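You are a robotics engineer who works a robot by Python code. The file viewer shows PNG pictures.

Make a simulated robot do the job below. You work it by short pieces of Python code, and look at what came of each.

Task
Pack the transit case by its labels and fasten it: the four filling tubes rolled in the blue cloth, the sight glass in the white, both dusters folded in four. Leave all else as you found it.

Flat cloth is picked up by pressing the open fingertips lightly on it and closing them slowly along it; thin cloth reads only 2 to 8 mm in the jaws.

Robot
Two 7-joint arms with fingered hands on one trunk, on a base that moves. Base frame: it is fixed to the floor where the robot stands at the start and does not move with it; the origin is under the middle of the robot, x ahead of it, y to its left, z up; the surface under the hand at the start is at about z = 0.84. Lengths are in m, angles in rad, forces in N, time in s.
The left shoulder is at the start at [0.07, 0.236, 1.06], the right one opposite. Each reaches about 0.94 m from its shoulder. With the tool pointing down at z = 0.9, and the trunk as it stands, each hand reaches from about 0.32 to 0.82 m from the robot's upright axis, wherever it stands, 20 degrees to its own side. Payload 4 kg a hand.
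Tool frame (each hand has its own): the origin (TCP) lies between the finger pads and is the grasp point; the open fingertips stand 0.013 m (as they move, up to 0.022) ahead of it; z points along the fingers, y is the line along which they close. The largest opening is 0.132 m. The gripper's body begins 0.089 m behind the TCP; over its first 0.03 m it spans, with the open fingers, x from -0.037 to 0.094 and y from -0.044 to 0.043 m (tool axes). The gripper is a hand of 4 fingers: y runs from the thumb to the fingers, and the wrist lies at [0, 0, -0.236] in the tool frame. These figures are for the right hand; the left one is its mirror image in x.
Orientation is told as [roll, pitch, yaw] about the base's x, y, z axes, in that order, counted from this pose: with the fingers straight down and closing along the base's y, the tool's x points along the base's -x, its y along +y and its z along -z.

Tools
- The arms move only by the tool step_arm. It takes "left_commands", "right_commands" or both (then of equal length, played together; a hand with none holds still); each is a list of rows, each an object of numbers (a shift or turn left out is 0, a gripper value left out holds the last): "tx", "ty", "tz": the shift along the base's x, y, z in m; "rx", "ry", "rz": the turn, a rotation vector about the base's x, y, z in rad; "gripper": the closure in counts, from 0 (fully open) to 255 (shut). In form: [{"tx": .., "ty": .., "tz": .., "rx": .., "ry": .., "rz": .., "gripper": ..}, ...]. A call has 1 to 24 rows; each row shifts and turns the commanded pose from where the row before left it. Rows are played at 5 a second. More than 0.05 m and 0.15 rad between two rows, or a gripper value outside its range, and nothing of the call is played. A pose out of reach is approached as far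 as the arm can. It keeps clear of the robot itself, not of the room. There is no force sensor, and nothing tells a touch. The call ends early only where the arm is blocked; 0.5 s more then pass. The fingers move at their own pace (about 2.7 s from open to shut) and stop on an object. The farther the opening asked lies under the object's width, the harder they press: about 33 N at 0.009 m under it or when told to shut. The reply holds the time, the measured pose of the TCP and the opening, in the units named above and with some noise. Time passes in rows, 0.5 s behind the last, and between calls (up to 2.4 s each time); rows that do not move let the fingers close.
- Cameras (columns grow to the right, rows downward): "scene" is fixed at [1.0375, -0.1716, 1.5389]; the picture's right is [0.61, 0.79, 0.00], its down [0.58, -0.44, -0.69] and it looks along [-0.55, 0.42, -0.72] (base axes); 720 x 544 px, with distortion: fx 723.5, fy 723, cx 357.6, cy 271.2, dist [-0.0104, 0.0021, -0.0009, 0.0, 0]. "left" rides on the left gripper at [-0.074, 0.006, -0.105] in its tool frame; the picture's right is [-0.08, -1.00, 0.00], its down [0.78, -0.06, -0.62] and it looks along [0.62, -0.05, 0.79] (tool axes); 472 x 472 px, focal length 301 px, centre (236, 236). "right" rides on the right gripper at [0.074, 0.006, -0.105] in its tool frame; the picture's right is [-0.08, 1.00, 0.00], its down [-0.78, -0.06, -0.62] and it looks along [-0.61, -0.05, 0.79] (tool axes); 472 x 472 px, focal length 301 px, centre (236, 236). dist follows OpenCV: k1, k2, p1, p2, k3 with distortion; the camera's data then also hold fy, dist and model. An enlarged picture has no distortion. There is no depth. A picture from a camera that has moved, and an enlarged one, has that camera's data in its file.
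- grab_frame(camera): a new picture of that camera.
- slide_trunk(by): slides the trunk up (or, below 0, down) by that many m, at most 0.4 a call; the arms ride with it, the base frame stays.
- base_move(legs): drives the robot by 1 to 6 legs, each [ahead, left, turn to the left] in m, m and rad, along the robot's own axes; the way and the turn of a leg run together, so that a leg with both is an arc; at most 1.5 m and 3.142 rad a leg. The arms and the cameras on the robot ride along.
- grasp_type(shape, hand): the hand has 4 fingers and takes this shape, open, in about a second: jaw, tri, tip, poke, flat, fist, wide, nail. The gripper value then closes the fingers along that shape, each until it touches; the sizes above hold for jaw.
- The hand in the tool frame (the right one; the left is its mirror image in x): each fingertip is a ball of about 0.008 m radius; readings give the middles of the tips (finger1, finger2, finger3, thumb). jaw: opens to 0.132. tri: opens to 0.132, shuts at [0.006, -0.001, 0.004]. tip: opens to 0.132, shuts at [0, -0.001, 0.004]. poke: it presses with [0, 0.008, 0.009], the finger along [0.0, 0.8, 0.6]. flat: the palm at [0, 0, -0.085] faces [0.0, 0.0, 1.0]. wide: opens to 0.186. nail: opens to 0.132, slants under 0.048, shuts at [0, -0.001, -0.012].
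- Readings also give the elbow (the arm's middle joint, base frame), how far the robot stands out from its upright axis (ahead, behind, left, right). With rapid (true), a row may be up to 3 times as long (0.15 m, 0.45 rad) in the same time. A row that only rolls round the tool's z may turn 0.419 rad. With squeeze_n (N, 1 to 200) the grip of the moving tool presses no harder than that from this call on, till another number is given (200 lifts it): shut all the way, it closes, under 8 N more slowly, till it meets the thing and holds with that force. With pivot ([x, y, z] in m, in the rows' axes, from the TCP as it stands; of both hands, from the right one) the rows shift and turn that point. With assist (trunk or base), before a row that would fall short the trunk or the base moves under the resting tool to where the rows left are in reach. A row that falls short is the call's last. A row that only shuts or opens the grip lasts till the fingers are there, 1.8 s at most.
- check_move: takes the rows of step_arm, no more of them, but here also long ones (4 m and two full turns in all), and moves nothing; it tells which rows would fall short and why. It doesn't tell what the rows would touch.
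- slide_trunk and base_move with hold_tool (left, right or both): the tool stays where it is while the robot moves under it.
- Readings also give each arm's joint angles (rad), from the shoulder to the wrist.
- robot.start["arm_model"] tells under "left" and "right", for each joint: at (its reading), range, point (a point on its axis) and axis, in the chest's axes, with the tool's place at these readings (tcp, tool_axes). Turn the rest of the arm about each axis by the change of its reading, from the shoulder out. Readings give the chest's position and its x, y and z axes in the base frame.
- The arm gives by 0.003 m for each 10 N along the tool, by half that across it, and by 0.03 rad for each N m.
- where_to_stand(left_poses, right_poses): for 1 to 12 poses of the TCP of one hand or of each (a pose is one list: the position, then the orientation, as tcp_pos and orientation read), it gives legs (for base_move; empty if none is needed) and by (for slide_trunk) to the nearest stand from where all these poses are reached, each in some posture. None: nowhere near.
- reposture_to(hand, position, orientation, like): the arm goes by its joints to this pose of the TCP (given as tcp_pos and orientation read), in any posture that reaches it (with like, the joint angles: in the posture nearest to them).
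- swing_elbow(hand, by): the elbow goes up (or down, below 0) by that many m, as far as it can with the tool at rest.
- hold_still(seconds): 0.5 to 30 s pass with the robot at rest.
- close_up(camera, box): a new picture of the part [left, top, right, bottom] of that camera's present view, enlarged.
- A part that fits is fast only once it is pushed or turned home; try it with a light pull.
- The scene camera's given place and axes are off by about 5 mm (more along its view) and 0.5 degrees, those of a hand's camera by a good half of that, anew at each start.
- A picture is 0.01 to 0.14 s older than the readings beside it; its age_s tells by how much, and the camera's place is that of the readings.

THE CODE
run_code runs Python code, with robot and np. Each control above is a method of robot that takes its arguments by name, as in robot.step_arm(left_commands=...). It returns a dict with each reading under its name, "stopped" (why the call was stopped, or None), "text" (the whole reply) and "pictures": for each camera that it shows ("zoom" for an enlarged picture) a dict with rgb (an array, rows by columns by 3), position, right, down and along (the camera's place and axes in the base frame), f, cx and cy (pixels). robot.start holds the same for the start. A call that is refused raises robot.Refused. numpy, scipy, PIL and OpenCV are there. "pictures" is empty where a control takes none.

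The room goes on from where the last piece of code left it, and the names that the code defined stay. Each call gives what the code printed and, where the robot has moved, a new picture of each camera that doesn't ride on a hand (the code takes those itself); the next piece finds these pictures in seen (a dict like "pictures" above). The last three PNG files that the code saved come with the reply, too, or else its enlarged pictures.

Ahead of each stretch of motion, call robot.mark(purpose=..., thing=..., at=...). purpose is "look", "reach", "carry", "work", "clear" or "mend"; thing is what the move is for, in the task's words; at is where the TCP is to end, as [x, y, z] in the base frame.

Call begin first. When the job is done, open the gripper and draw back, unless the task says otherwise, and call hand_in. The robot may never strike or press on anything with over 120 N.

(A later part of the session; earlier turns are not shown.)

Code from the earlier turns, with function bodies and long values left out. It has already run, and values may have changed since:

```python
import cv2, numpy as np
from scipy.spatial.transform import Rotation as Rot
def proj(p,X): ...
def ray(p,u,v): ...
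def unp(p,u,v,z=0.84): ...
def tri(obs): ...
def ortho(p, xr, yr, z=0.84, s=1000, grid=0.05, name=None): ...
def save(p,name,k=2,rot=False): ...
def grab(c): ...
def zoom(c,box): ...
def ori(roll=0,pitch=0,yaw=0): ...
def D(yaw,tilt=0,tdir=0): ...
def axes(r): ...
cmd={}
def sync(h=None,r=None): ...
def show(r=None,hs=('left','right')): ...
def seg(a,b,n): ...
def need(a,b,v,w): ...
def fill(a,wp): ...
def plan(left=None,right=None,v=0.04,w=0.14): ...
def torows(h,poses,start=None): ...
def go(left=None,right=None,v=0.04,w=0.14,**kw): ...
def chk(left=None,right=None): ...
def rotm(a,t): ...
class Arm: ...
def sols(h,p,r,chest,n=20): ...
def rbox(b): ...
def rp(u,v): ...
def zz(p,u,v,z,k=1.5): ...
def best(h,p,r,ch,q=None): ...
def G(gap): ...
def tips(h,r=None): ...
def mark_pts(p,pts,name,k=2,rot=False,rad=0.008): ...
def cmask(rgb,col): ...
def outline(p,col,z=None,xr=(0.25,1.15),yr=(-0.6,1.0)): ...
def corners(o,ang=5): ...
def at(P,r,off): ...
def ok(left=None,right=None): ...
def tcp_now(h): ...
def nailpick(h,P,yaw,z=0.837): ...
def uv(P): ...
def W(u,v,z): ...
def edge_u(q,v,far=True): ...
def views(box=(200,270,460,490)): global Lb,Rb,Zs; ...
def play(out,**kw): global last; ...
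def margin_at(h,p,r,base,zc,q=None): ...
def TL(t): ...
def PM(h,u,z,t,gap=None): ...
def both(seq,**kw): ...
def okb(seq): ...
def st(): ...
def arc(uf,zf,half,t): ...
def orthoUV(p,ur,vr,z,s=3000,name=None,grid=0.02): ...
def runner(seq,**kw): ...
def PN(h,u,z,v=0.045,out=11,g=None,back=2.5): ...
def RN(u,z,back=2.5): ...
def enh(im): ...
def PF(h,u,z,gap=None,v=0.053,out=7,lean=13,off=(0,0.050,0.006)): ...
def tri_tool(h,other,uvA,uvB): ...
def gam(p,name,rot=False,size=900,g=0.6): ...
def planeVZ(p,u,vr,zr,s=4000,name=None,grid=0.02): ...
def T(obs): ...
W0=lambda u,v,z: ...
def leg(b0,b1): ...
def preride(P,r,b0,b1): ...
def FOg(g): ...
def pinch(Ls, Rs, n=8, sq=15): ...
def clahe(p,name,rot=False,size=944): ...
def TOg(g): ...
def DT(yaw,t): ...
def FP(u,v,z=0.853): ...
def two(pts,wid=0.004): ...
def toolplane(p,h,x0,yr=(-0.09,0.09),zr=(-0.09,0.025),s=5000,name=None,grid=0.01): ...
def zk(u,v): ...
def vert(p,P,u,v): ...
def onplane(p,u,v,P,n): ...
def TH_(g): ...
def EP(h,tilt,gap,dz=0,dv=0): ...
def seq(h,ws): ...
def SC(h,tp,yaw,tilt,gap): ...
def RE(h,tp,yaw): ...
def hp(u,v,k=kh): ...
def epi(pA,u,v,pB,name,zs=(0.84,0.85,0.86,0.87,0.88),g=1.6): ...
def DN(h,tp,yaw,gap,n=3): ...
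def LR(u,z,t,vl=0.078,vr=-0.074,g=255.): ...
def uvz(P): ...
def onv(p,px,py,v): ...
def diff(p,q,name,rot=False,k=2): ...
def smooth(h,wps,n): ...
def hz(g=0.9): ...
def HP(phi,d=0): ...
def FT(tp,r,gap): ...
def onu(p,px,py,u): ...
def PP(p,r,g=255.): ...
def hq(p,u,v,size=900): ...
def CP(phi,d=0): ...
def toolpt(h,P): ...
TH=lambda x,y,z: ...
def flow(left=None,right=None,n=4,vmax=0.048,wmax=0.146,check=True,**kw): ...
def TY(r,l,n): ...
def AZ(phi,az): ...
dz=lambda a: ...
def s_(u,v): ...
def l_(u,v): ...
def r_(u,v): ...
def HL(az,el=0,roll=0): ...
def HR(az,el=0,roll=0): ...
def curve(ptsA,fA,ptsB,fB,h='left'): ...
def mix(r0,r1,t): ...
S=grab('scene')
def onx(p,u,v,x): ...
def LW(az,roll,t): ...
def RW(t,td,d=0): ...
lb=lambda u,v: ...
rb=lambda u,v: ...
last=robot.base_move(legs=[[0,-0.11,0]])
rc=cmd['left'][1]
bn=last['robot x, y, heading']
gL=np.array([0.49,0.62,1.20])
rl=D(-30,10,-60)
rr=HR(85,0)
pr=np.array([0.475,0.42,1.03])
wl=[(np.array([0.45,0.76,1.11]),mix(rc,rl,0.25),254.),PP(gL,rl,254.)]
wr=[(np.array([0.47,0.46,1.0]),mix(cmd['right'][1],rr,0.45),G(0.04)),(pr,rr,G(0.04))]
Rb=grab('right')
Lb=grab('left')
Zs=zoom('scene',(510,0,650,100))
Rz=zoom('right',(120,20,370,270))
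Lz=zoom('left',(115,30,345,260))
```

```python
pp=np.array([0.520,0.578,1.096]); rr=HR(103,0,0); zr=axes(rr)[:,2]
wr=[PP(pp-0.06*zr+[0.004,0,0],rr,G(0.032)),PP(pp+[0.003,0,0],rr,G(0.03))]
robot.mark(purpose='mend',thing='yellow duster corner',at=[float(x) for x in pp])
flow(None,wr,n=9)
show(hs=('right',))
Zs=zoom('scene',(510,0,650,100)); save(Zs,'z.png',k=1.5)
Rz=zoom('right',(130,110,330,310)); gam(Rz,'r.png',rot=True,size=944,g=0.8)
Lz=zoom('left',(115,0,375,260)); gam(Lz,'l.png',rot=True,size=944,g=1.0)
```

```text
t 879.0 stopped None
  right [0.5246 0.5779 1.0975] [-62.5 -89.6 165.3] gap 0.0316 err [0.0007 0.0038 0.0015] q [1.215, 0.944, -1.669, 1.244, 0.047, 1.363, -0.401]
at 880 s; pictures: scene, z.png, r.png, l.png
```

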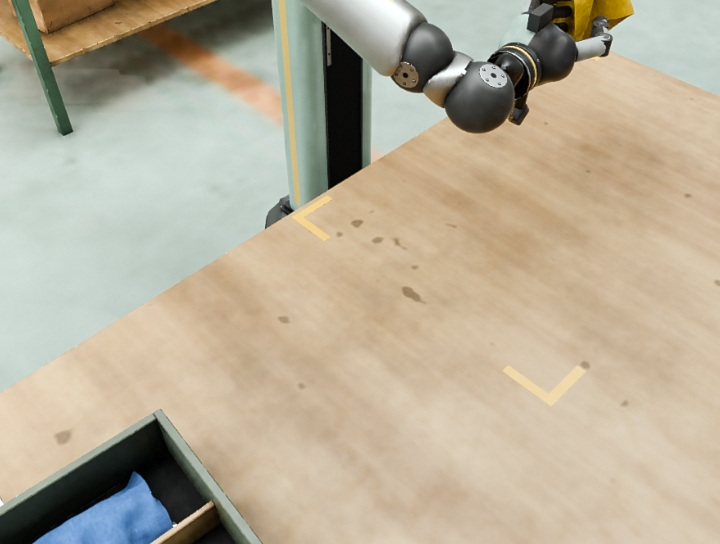

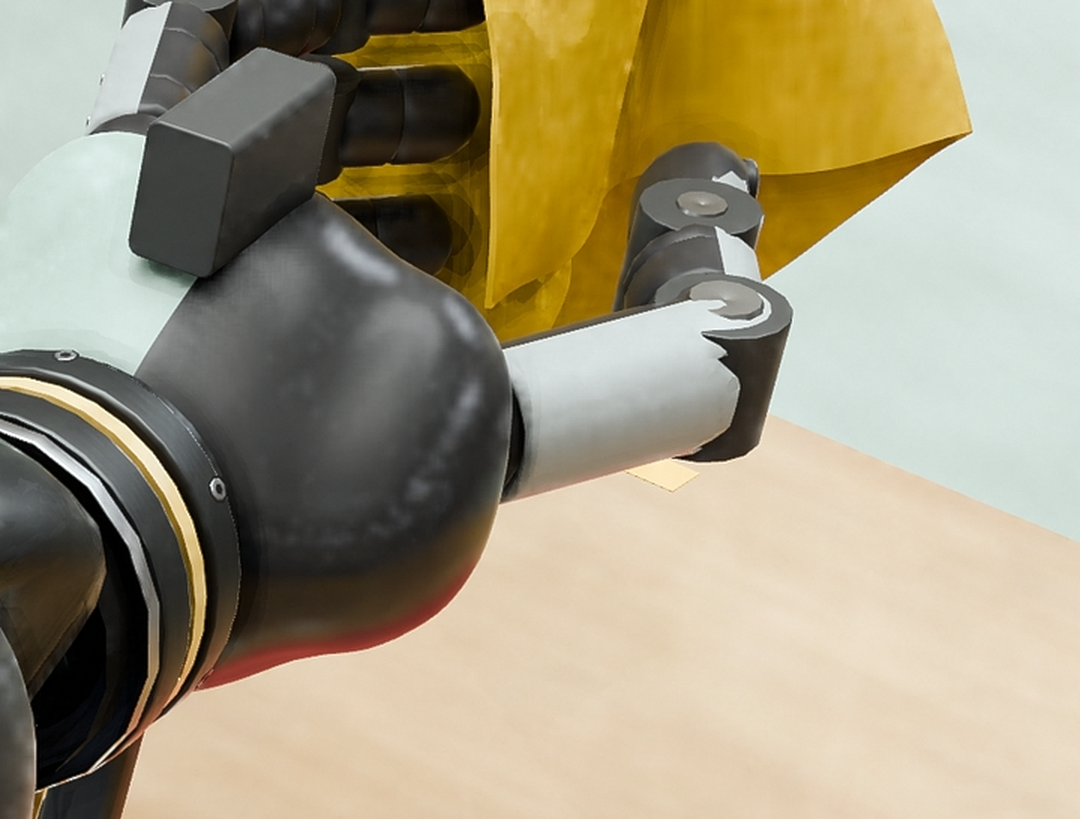

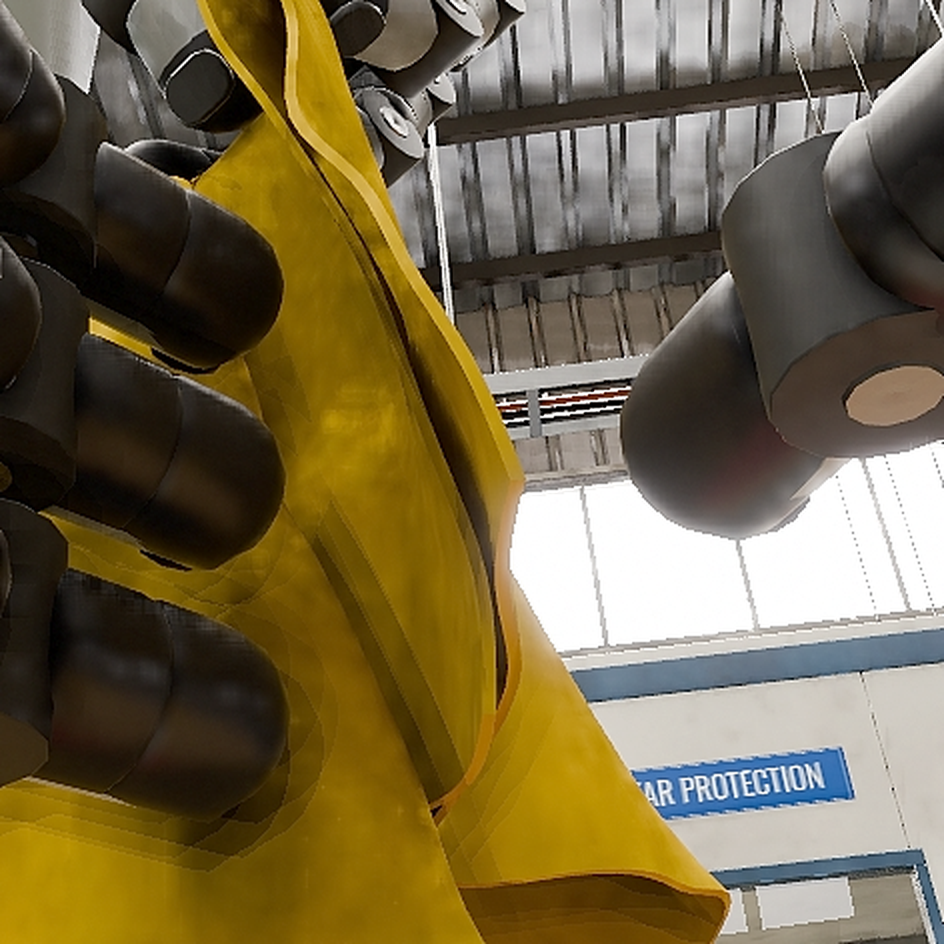

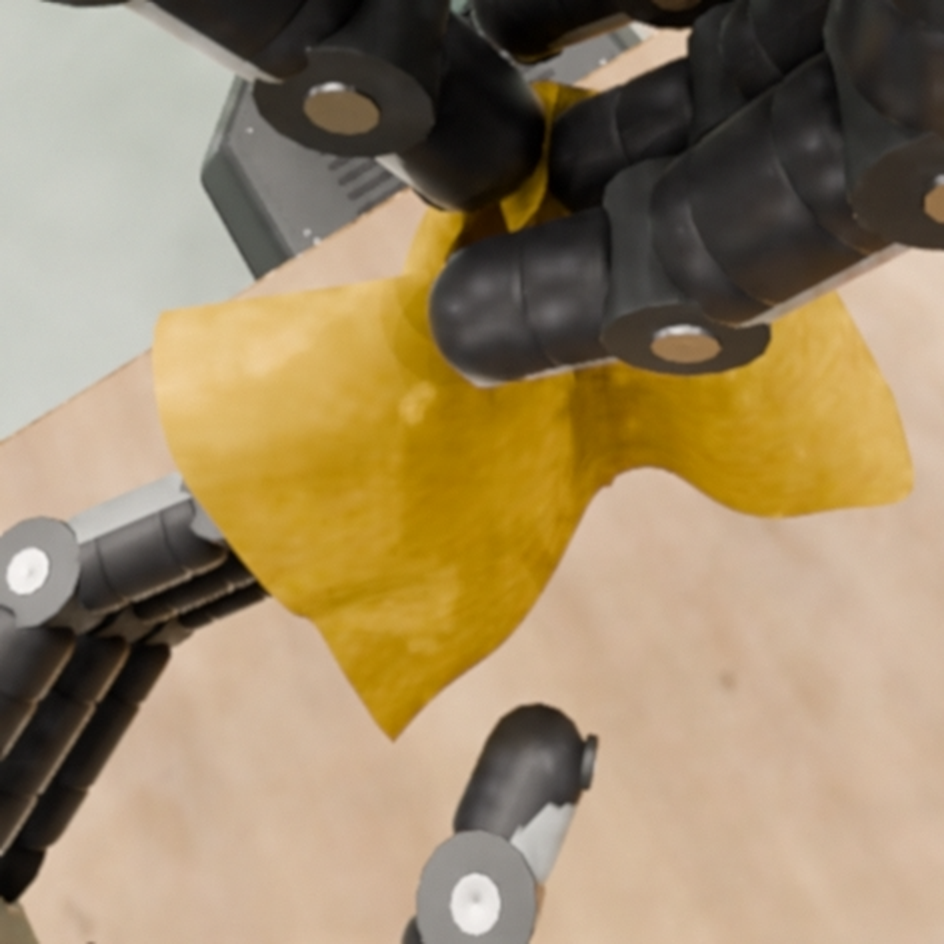

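```python
def zoomcoord(u,v,box): # previous zoom (rotated, 944) -> full picture px
    return (box[2]-u/944*(box[2]-box[0]), box[3]-v/944*(box[3]-box[1]))
bx=(120,20,370,270)
pr_=lambda u,v:(Rb,)+zoomcoord(u,v,bx)
print('corner1',toolpt('right',T([s_(490,306),r_(518,478),l_(394,742)])))
print('corner1 check',toolpt('right',T([pr_(682,352),r_(518,478)])))
print('corner2',toolpt('right',T([pr_(634,425),r_(487,715)])))
print('edge1'); _=curve([(480,395),(440,310),(380,210),(330,155)],r_,[(490,306),(494,200),(496,80),(487,0)],s_,'right')
print('edge2'); _=curve([(490,650),(470,550),(440,445),(405,340),(370,260)],r_,[(634,425),(630,390),(612,325),(590,262),(570,215),(540,165),(510,115)],pr_,'right')
print([toolpt('right',t).round(4) for t in tips('right')])
```

```text
[0.5303 0.5647 1.0791] [ 0.212  -0.4164] [0.0023 0.0026 0.0018]
corner1 [ 0.0185 -0.0026 -0.0141]
[0.5332 0.5644 1.0815] [ 0.2148 -0.417 ] [0.0016 0.0016]
corner1 check [ 0.0161 -0.0053 -0.015 ]
[0.5248 0.5884 1.0736] [ 0.2094 -0.3921] [0.0016 0.0016]
corner2 [ 0.0239 -0.0024  0.0103]
edge1
(480, 395) [490. 295.] [0.5316 0.5584 1.0835] tool [ 0.0141 -0.0024 -0.0205] 0.0
(440, 310) [493. 233.] [0.5289 0.5591 1.0929] tool [ 0.0046 -0.     -0.0193] 0.0001
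(380, 210) [495. 143.] [0.5244 0.5605 1.1063] tool [-0.0087  0.0041 -0.017 ] 0.0
(330, 155) [495.  67.] [0.5195 0.5627 1.1166] tool [-0.0191  0.0082 -0.0138] 0.0
edge2
(490, 650) [633. 416.] [0.5255 0.5899 1.0785] tool [ 0.019  -0.0034  0.0116] 0.0001
(470, 550) [627. 380.] [0.5249 0.5877 1.0876] tool [ 0.0099 -0.0024  0.0095] 0.0001
(440, 445) [616. 339.] [0.5232 0.5863 1.0988] tool [-0.0013 -0.0005  0.0085] 0.0001
(405, 340) [602. 295.] [0.5207 0.5849 1.1113] tool [-0.0139  0.0022  0.0076] 0.0001
(370, 260) [589. 260.] [0.5181 0.5827 1.1213] tool [-0.0238  0.0052  0.0061] 0.0001
[array([0.0228, 0.0225, 0.0054]), array([-0.0008,  0.0226,  0.0052]), array([-0.0232,  0.0232,  0.006 ]), array([-0.0003, -0.0248,  0.0028])]
at 880 s; pictures: none, as the robot has not moved
```

```python
p1=cmd['right'][0]-0.0075*zr+np.array([0.0,0,0.001])
play({'right':seq('right',[((p1,rr,G(0.022)),2),((p1,rr,255.),3),((p1,rr,255.),2)])},squeeze_n=15)
show(hs=('right',))
Zs=zoom('scene',(510,0,650,100)); save(Zs,'z.png',k=1.5)
Rz=zoom('right',(130,110,330,310)); gam(Rz,'r.png',rot=True,size=944,g=0.8)
Lz=zoom('left',(115,0,375,260)); gam(Lz,'l.png',rot=True,size=944,g=1.0)
```

```text
t 883.3 stopped None
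  right [0.5261 0.5716 1.099 ] [-61.8 -89.6 164.7] gap 0.0002 err [0.0005 0.0048 0.002 ] q [1.216, 0.949, -1.667, 1.23, 0.045, 1.382, -0.4]
at 885 s; pictures: scene, z.png, r.png, l.png
```

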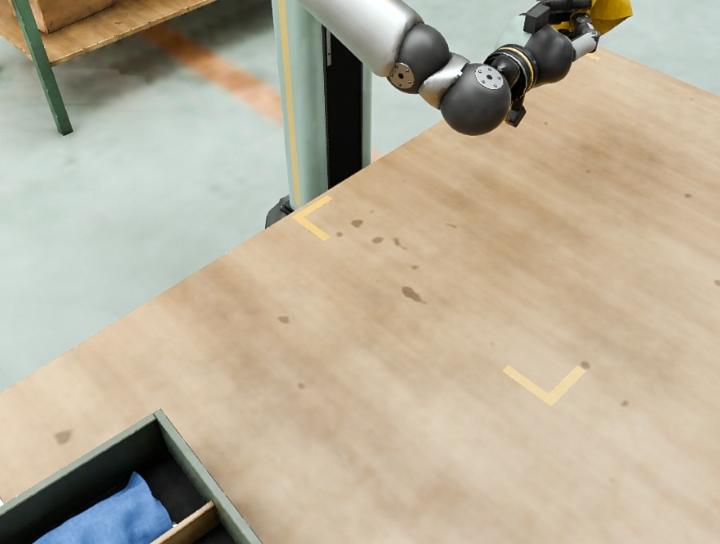

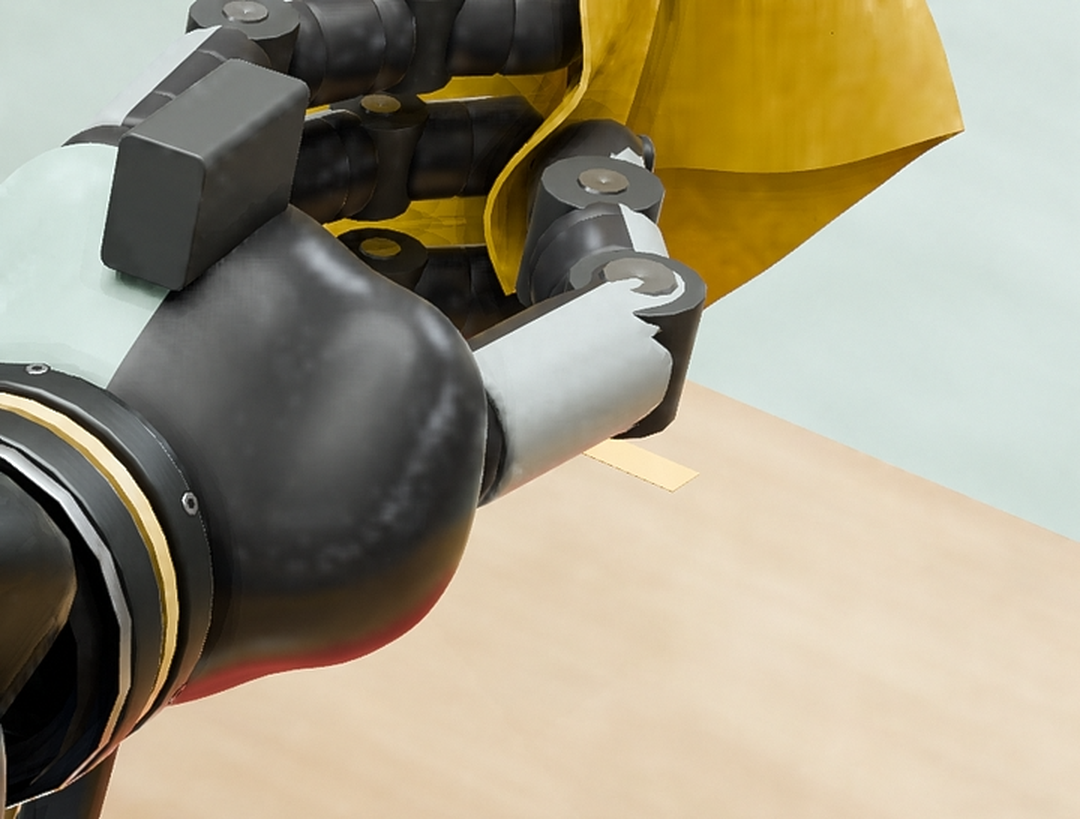

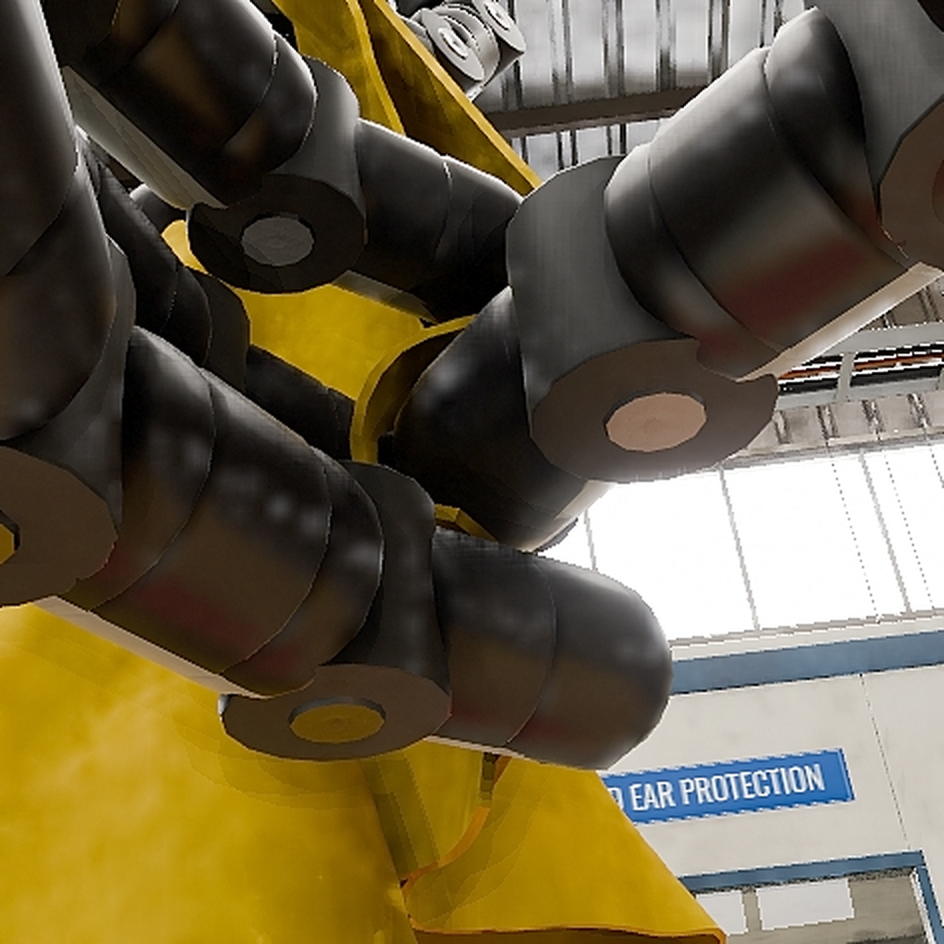

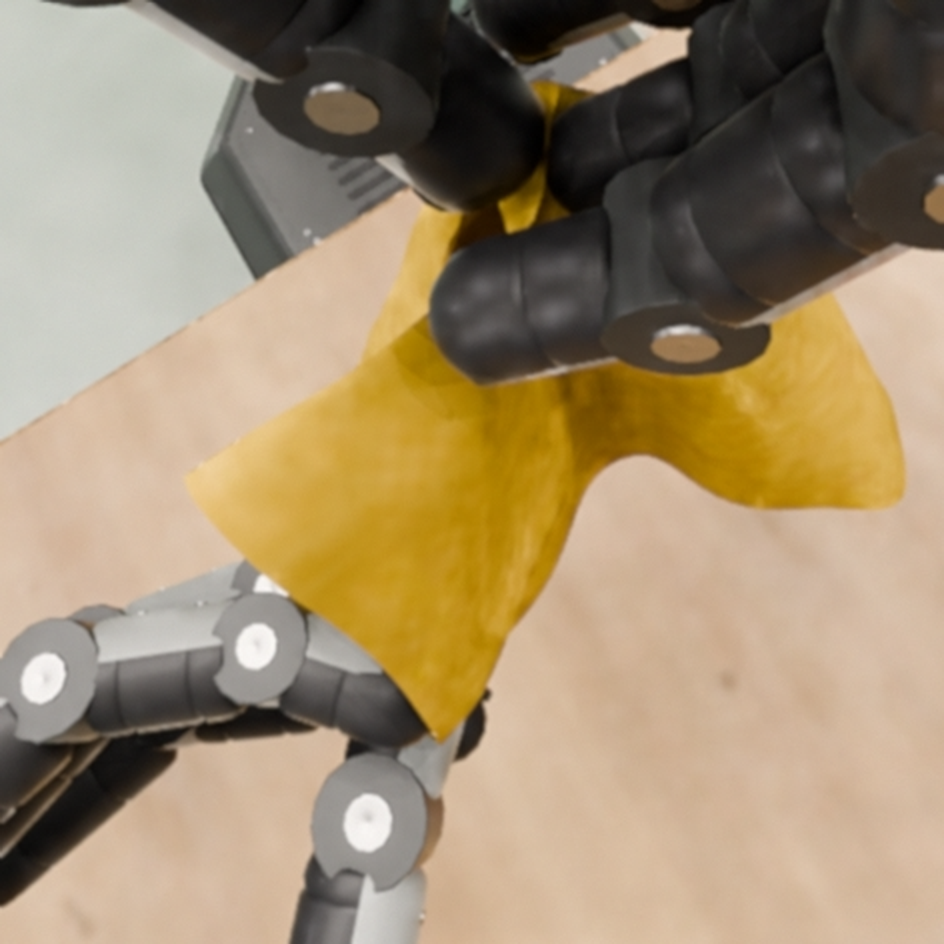

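```python
gRa=cmd['right'][0]+axes(rr)@np.array([0,0,0.004]); gLa=gL.copy()
rrb=D(97,55,90); rlb=D(-5,42,-85)
gRb=np.array([0.51,0.555,1.16]); gLb=np.array([0.50,0.662,1.165])
wl=[];wr=[]
for t in (0.33,0.66,1.0):
    gr=gRa+(gRb-gRa)*t; d=(gLa-gRa)*(1-t)+(gLb-gRb)*t; d=d/np.linalg.norm(d)*0.109
    wl.append(PP(gr+d,mix(rl,rlb,min(1,t*1.3)),254.)); wr.append(PP(gr,mix(rr,rrb,t)))
print(ok(wl,wr))
robot.mark(purpose='mend',thing='yellow duster',at=[0.50,0.55,1.225])
flow(wl,wr,n=8)
play({'left':seq('left',[((cmd['left'][0]+[0,0.004,0.004],cmd['left'][1],G(0.035)),4)])})
rrc=D(100,22,45); gRc=np.array([0.50,0.55,1.225]); rlc=HL(-78,0)
wl=[(np.array([0.50,0.735,1.15]),mix(rlb,rlc,0.4),G(0.04)),(np.array([0.47,0.735,1.03]),rlc,G(0.04))]
wr=[PP((gRb+gRc)/2,mix(rrb,rrc,0.5)),PP(gRc,rrc)]
print(ok(wl,wr))
flow(wl,wr,n=10)
show()
Zs=zoom('scene',(430,0,690,200)); save(Zs,'z.png',k=1.5)
Rb=grab('right'); save(Rb,'r.png',rot=True); Lb=grab('left'); gam(Lb,'l.png',rot=True,size=944,g=0.8)
```

```text
True
True
t 895.2 stopped None
  left [0.4677 0.7393 1.0311] [ 112.8   89.7 -145.1] gap 0.0388 err [-0.0023  0.0043  0.0011] q [0.67, 0.675, -1.021, 1.541, -0.475, 0.648, -0.866]
  right [0.4979 0.5527 1.2317] [-18.  -12.  102.2] gap 0.0002 err [-0.001   0.0038  0.003 ] q [2.47, 0.84, -2.166, 1.957, -1.089, 0.412, -0.473]
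at 897 s; pictures: scene, z.png, r.png, l.png
```

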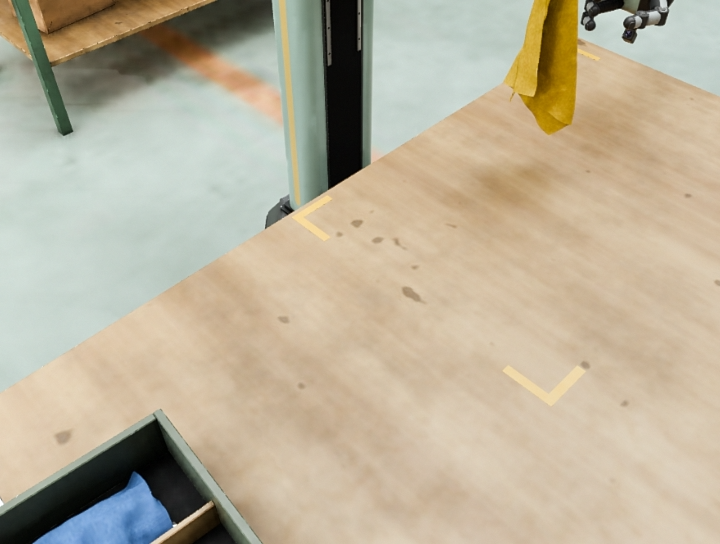

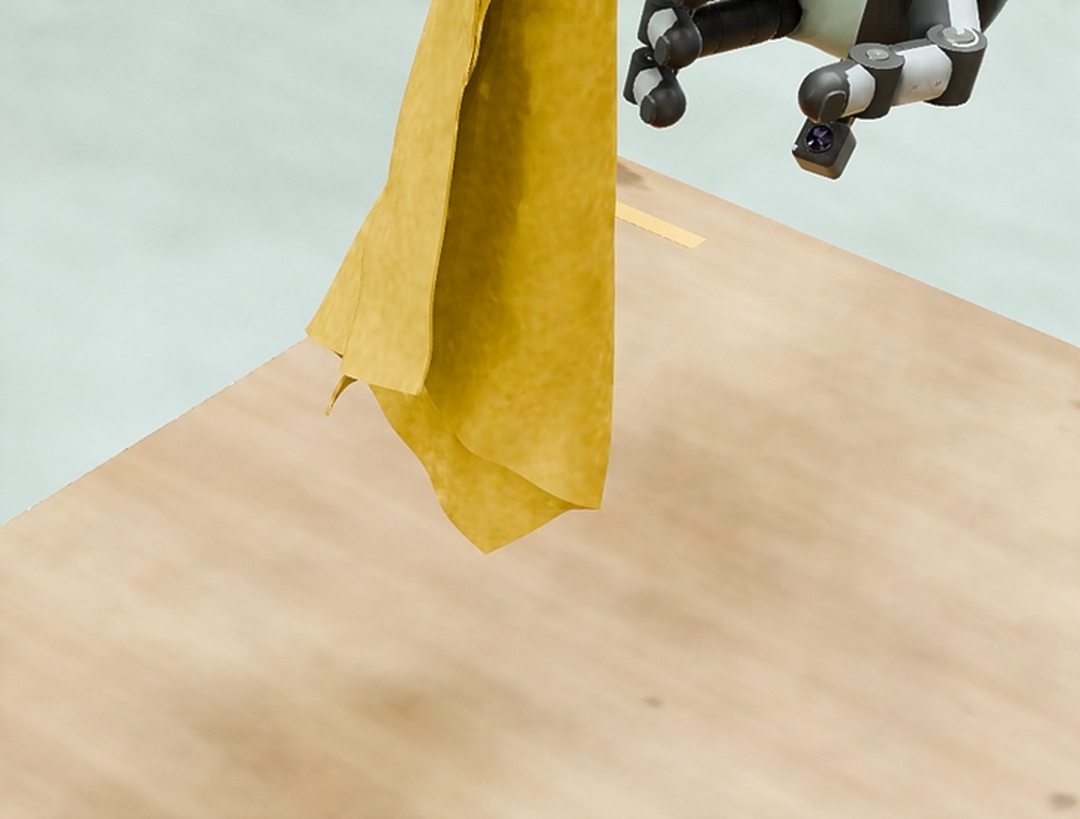

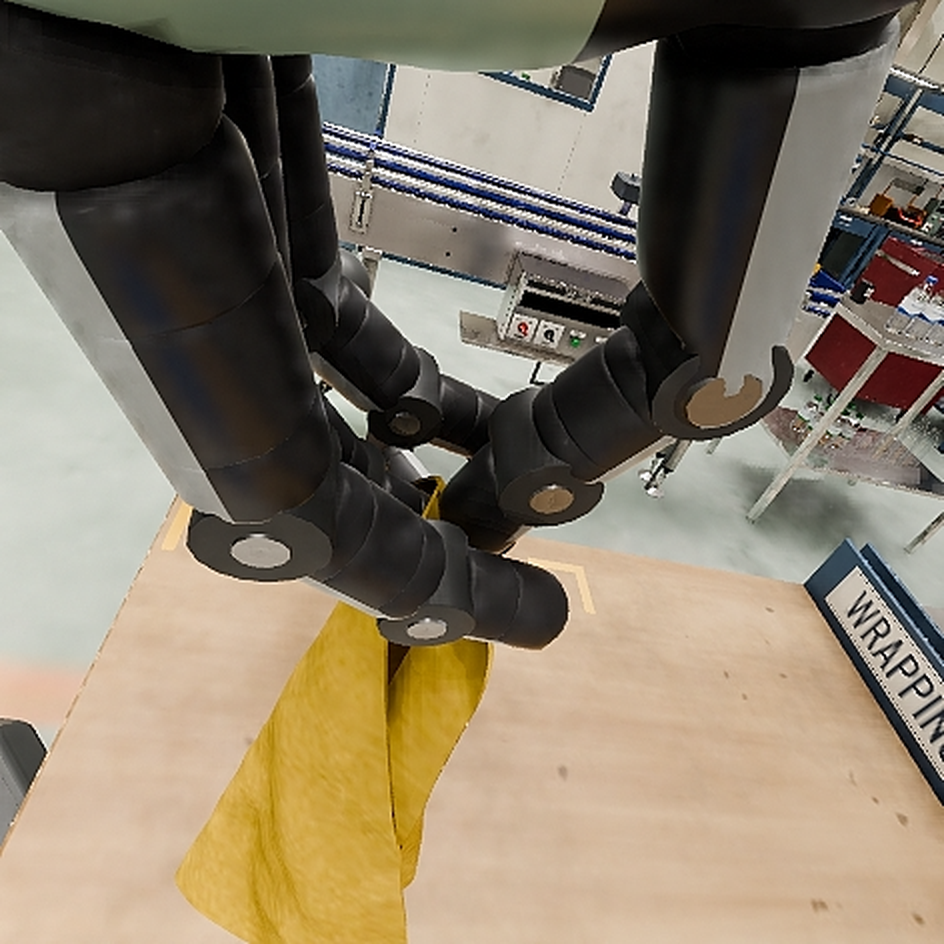

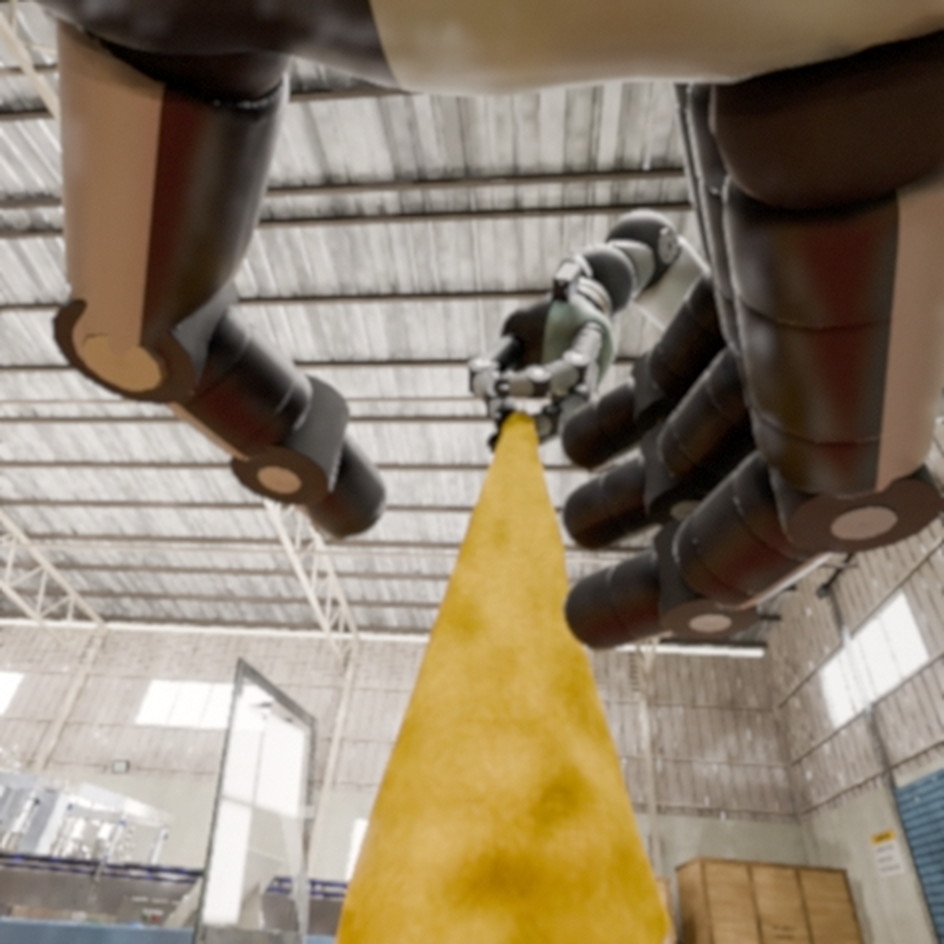

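```python
Zs=zoom('scene',(485,30,615,140)); save(Zs,'z.png',k=1.5)
Rz=zoom('right',(190,170,310,290)); gam(Rz,'r.png',rot=True,size=944,g=0.6)
Rb=grab('right'); Rz2=zoom('right',(200,0,400,200)); gam(Rz2,'r2.png',rot=True,size=944,g=1.2)
```

```text
at 897 s; pictures: z.png, r.png, r2.png
```

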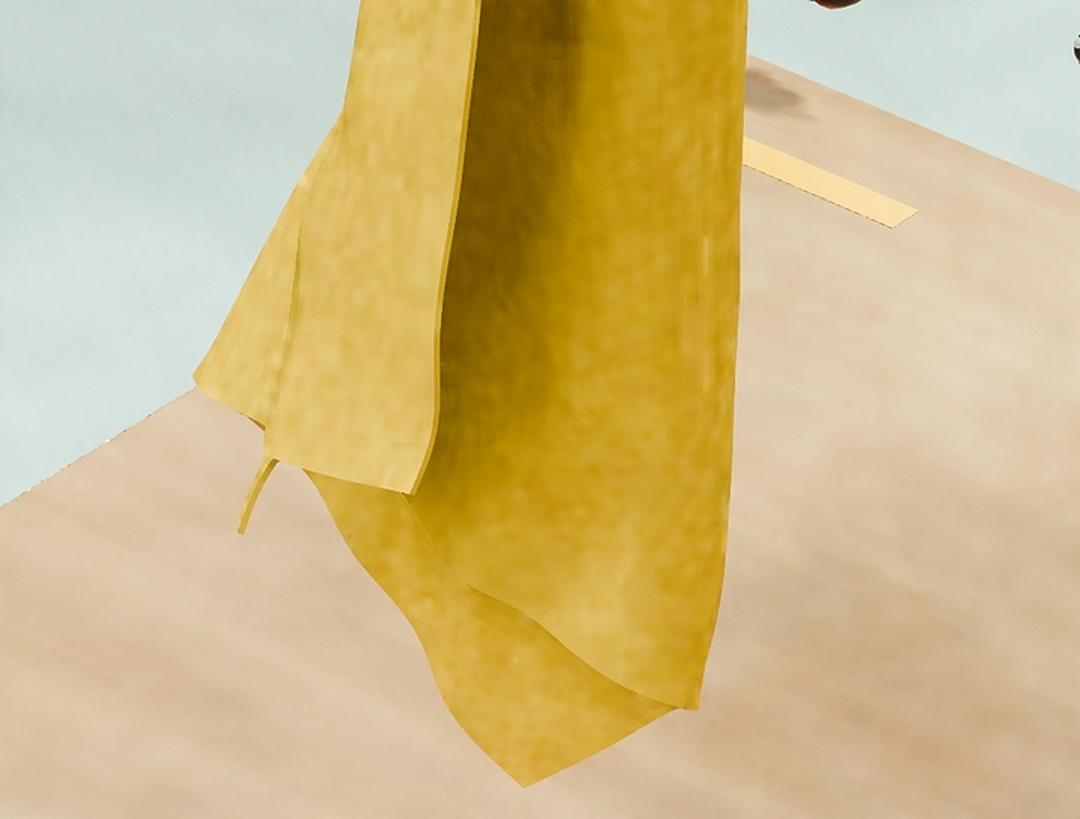

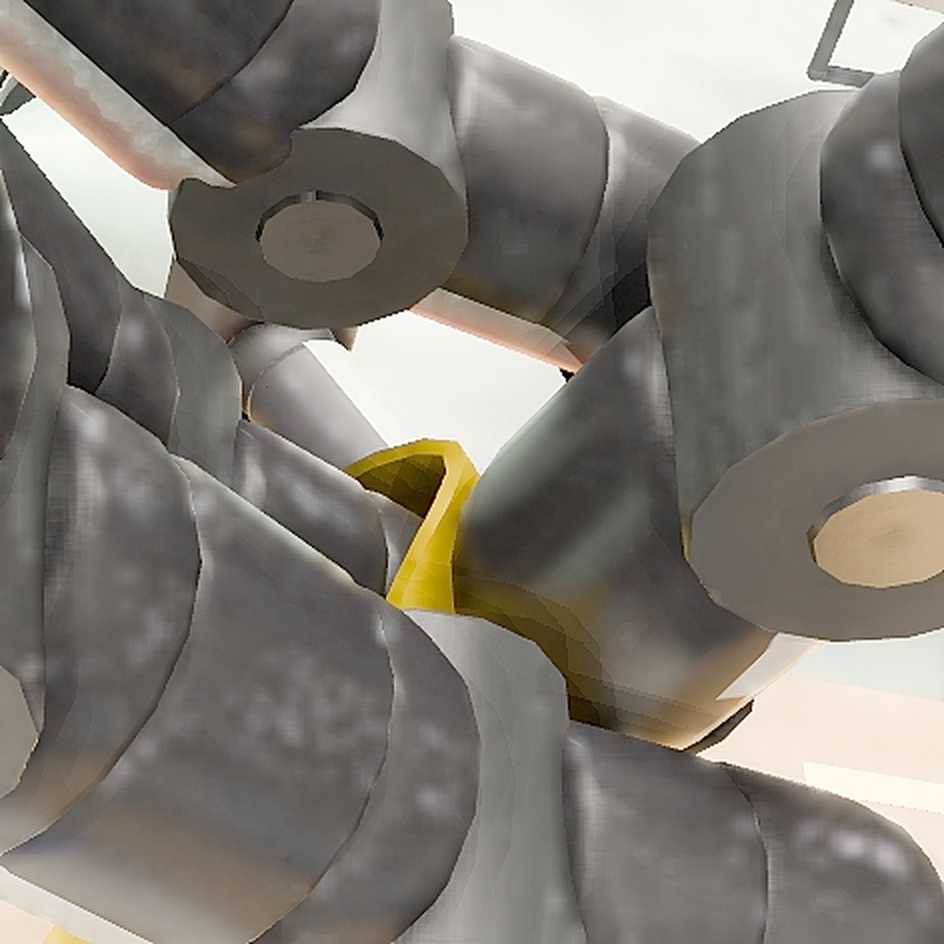

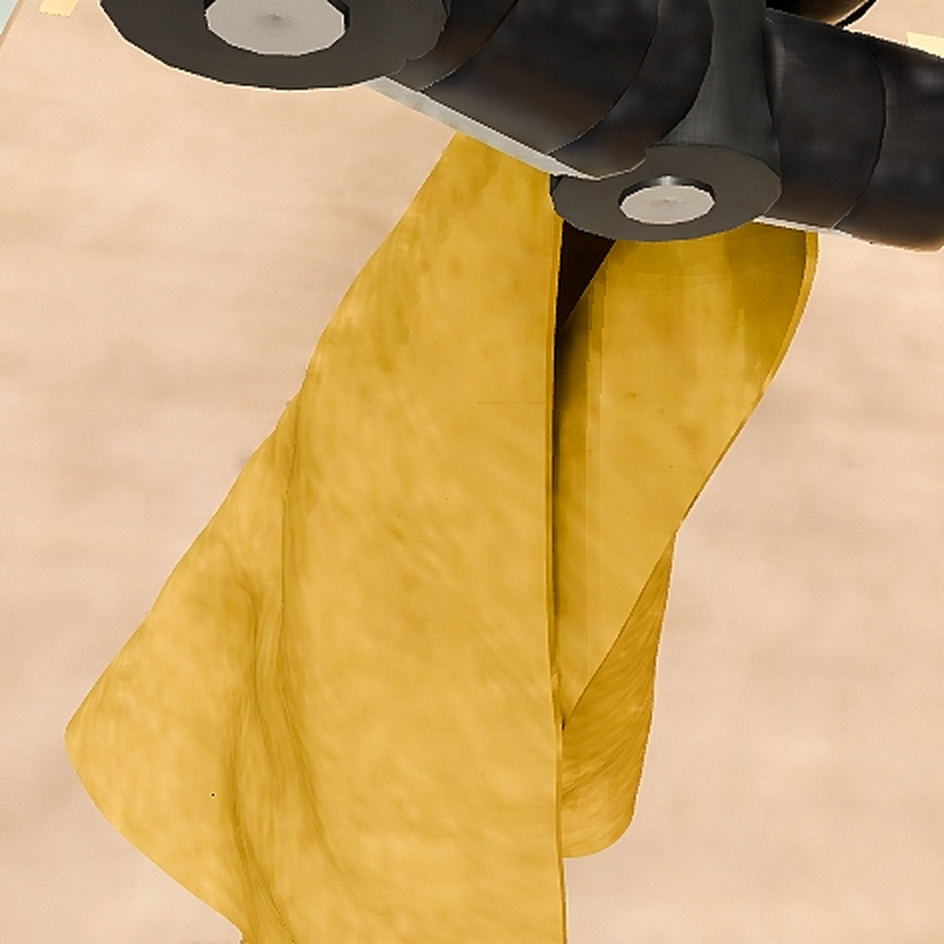

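```python
r2_=lambda u,v:(Rz2,)+rp(u,v)
print('edge'); E=curve([(558,250),(551,400),(552,600),(560,780),(565,930)],r2_,[(500,-200),(480,0),(455,220),(440,330),(435,430),(413,493)],s_,'right')
print('fold'); T([s_(193,380),r2_(66,740)]); T([s_(265,430),r2_(243,940)])
print('low',T([s_(524,786),r2_(632,830)])); print('far fold',T([s_(698,710),r2_(815,250)]))
E2=curve([(243,940),(150,860),(90,800)],r2_,[(193,380),(265,425),(265,455),(300,468),(413,493)],s_,'right')
g=cmd['right'][0]+axes(rrc)@np.array([0,0,0.004])
for q in [(413,493),(240,533),(300,468),(265,455)]:
    d=ray(Zs,q[0]/1.5,q[1]/1.5)
    print(q,[ (X.round(3).tolist(),round(float(np.linalg.norm(X-g)),3)) for X in [unp(Zs,q[0]/1.5,q[1]/1.5,z) for z in (1.02,1.005,0.99)]])
```

```text
edge
(558, 250) [ 500. -200.] [0.4844 0.5754 1.113 ] tool [0.0003 0.0455 0.1128] 0.0197
(551, 400) [ 500. -200.] [0.4913 0.5572 1.1157] tool [0.0185 0.0407 0.1073] 0.0121
(552, 600) [ 500. -200.] [0.5005 0.5346 1.1221] tool [0.0407 0.0333 0.0979] 0.0043
(560, 780) [ 496. -158.] [0.5083 0.519  1.121 ] tool [0.0575 0.0284 0.0969] 0.0001
(565, 930) [473.  58.] [0.5166 0.5135 1.0881] tool [0.0713 0.0313 0.1282] 0.0
fold
[0.429  0.5623 0.9657] [ 0.1111 -0.4061] [0.0008 0.0008]
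[0.4747 0.5299 0.9897] [ 0.1524 -0.4439] [0.0007 0.0007]
[0.5419 0.5618 0.9386] [ 0.2231 -0.4206] [0.0149 0.0149]
low [0.5419 0.5618 0.9386]
[0.5503 0.6481 0.9664] [ 0.2422 -0.3361] [0.0619 0.0619]
far fold [0.5503 0.6481 0.9664]
(243, 940) [272. 458.] [0.475  0.532  0.9831] tool [0.0669 0.0997 0.2199] 0.0
(150, 860) [227. 401.] [0.4544 0.5416 0.9813] tool [0.0538 0.1184 0.2186] 0.0001
(90, 800) [201. 385.] [0.4393 0.5513 0.9738] tool [0.043  0.1336 0.2241] 0.0001
(413, 493) [([0.535, 0.497, 1.02], 0.215), ([0.52, 0.516, 1.005], 0.224), ([0.506, 0.535, 0.99], 0.236)]
(240, 533) [([0.525, 0.464, 1.02], 0.224), ([0.511, 0.482, 1.005], 0.23), ([0.496, 0.501, 0.99], 0.24)]
(300, 468) [([0.518, 0.487, 1.02], 0.215), ([0.503, 0.506, 1.005], 0.224), ([0.488, 0.525, 0.99], 0.237)]
(265, 455) [([0.511, 0.485, 1.02], 0.215), ([0.496, 0.504, 1.005], 0.225), ([0.481, 0.523, 0.99], 0.237)]
at 897 s; pictures: none, as the robot has not moved
```

```python
Rq=Rot.from_euler('z',np.radians(85)); rrd=Rq*rrc; gRd=np.array([0.47,0.565,1.228])
rld=HL(-92,0)
wl=[(np.array([0.505,0.68,1.028]),rld,G(0.036))]; wr=[PP(gRd,rrd)]
print(ok(wl,wr),margin_at('right',gRd,rrd,bn,1.33,np.array(last['right_joint angles'])),margin_at('left',(0.50,0.57,1.025),HL(-100),bn,1.33,np.array(last['left_joint angles'])))
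robot.mark(purpose='mend',thing='yellow duster second corner',at=[0.505,0.68,1.028])
flow(wl,wr,n=16)
show()
Zs=zoom('scene',(480,0,660,140)); save(Zs,'z.png',k=1.5)
Rb=grab('right'); save(Rb,'r.png',rot=True); Lb=grab('left'); gam(Lb,'l.png',rot=True,size=944,g=0.8)
```

```text
True (array([ 2.3467,  0.5675, -2.2711,  1.5251, -1.2414,  1.0129, -2.2044]), np.float64(0.22472477522503564)) (array([ 1.089 ,  0.0597, -1.4417,  0.7352, -0.5989,  1.1006, -0.9642]), np.float64(0.46116195923139786))
t 900.8 stopped None
  left [0.5025 0.6819 1.0264] [ 80.2  89.9 168.3] gap 0.0372 err [-0.0025  0.0019 -0.0016] q [0.97, 0.403, -1.26, 1.101, -0.634, 0.944, -0.967]
  right [0.4716 0.568  1.2348] [ -18.4  -12.3 -173.2] gap 0.0002 err [0.0006 0.0041 0.0031] q [2.393, 0.569, -2.306, 1.559, -1.192, 1.031, -2.164]
at 901 s; pictures: scene, z.png, r.png, l.png
```

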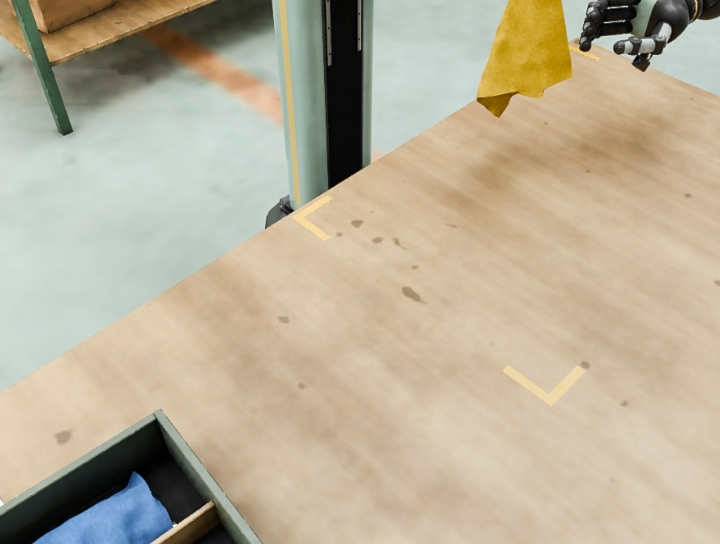

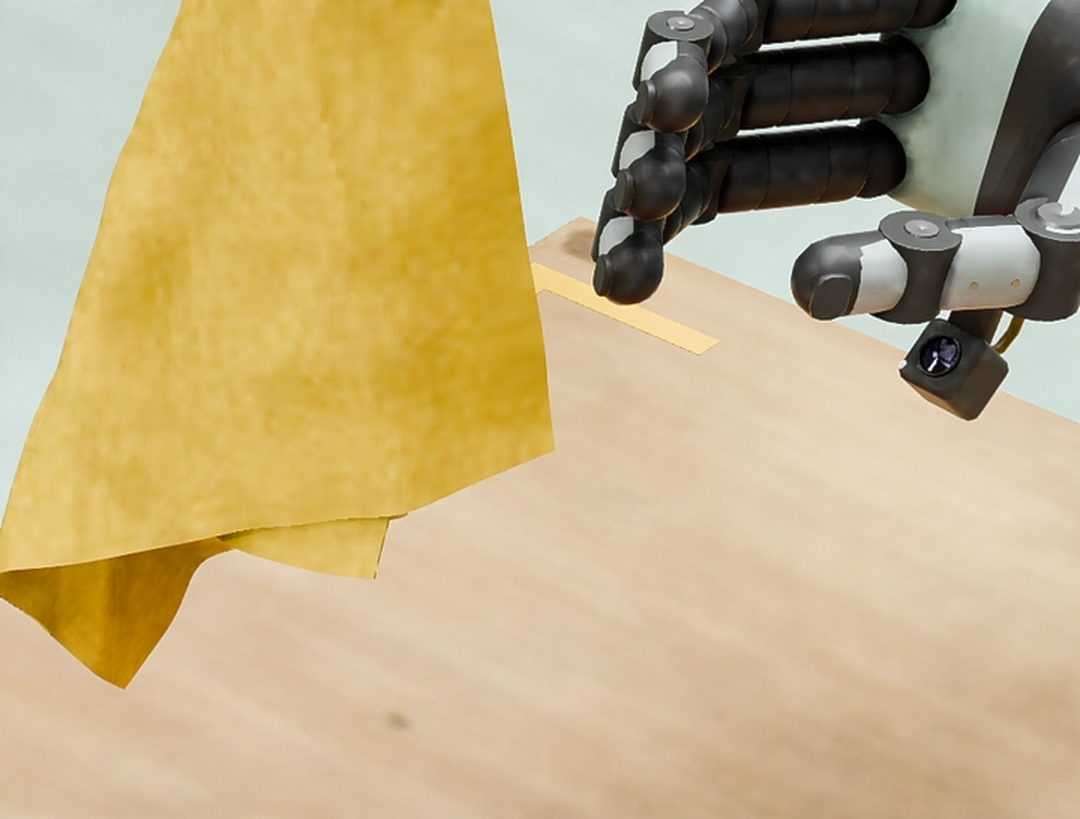

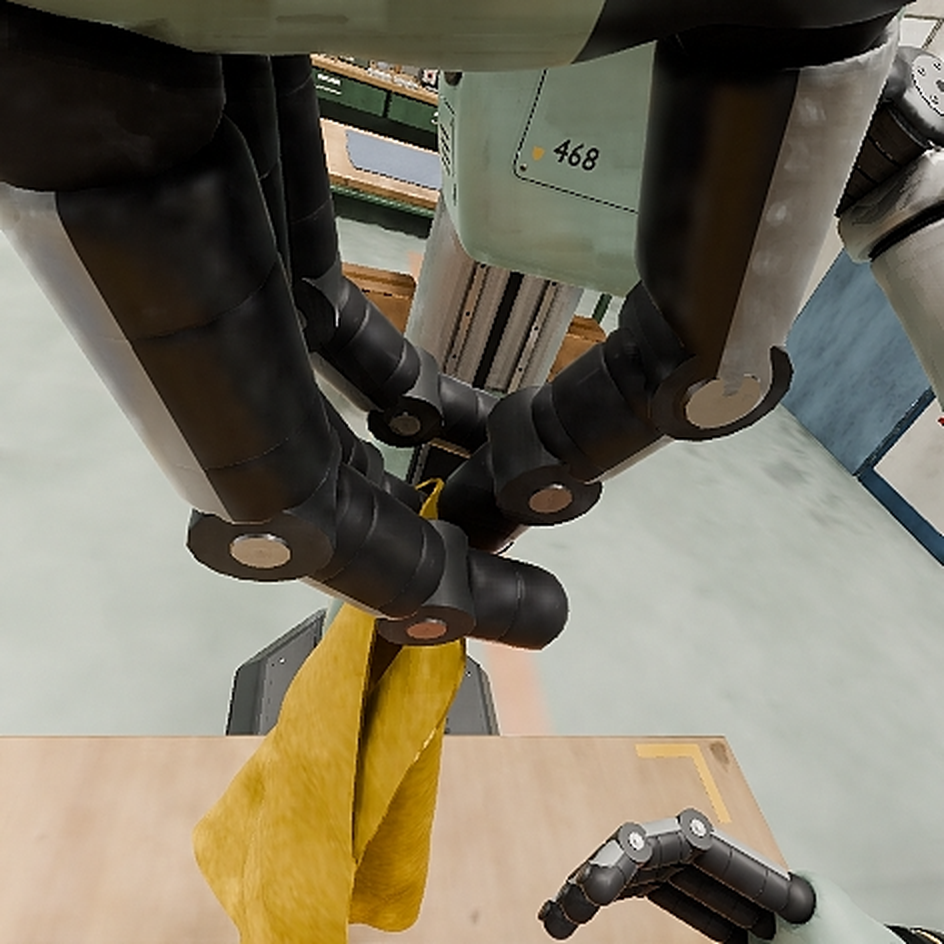

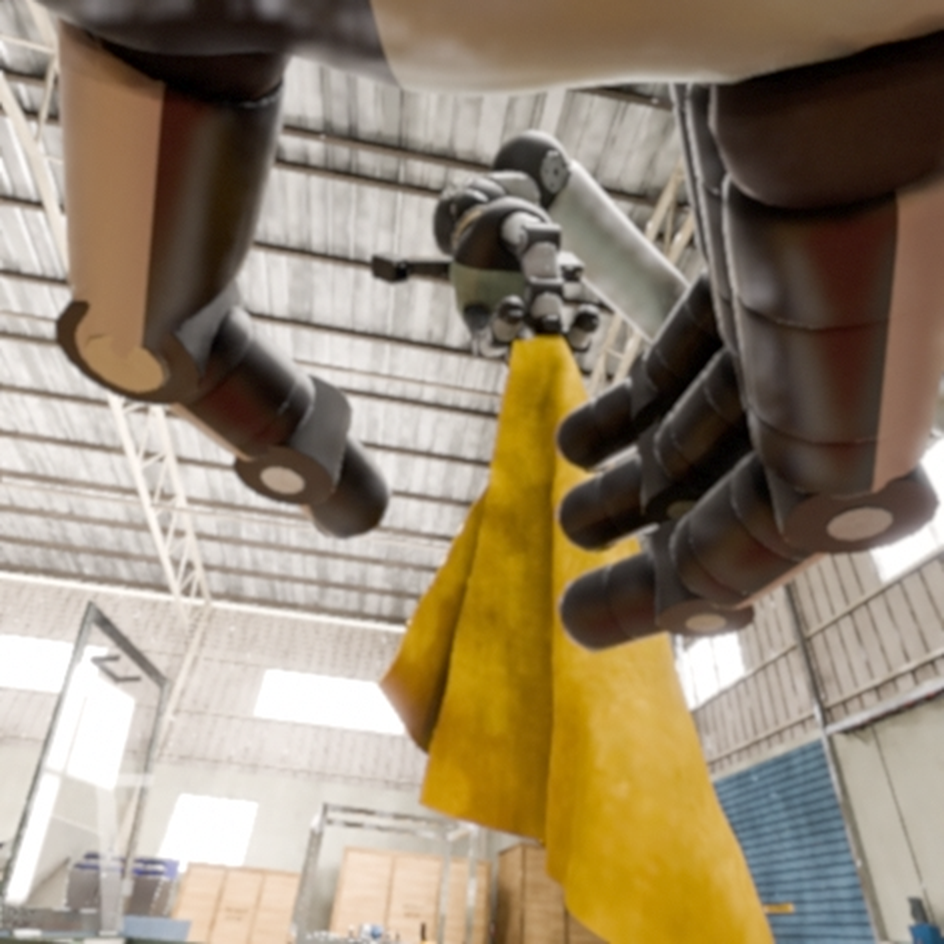

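```python
Zs=zoom('scene',(490,0,610,120)); save(Zs,'z.png',k=1.5)
Lz=zoom('left',(140,20,340,220)); gam(Lz,'l.png',rot=True,size=944,g=1.0)
```

```text
at 901 s; pictures: z.png, l.png
```

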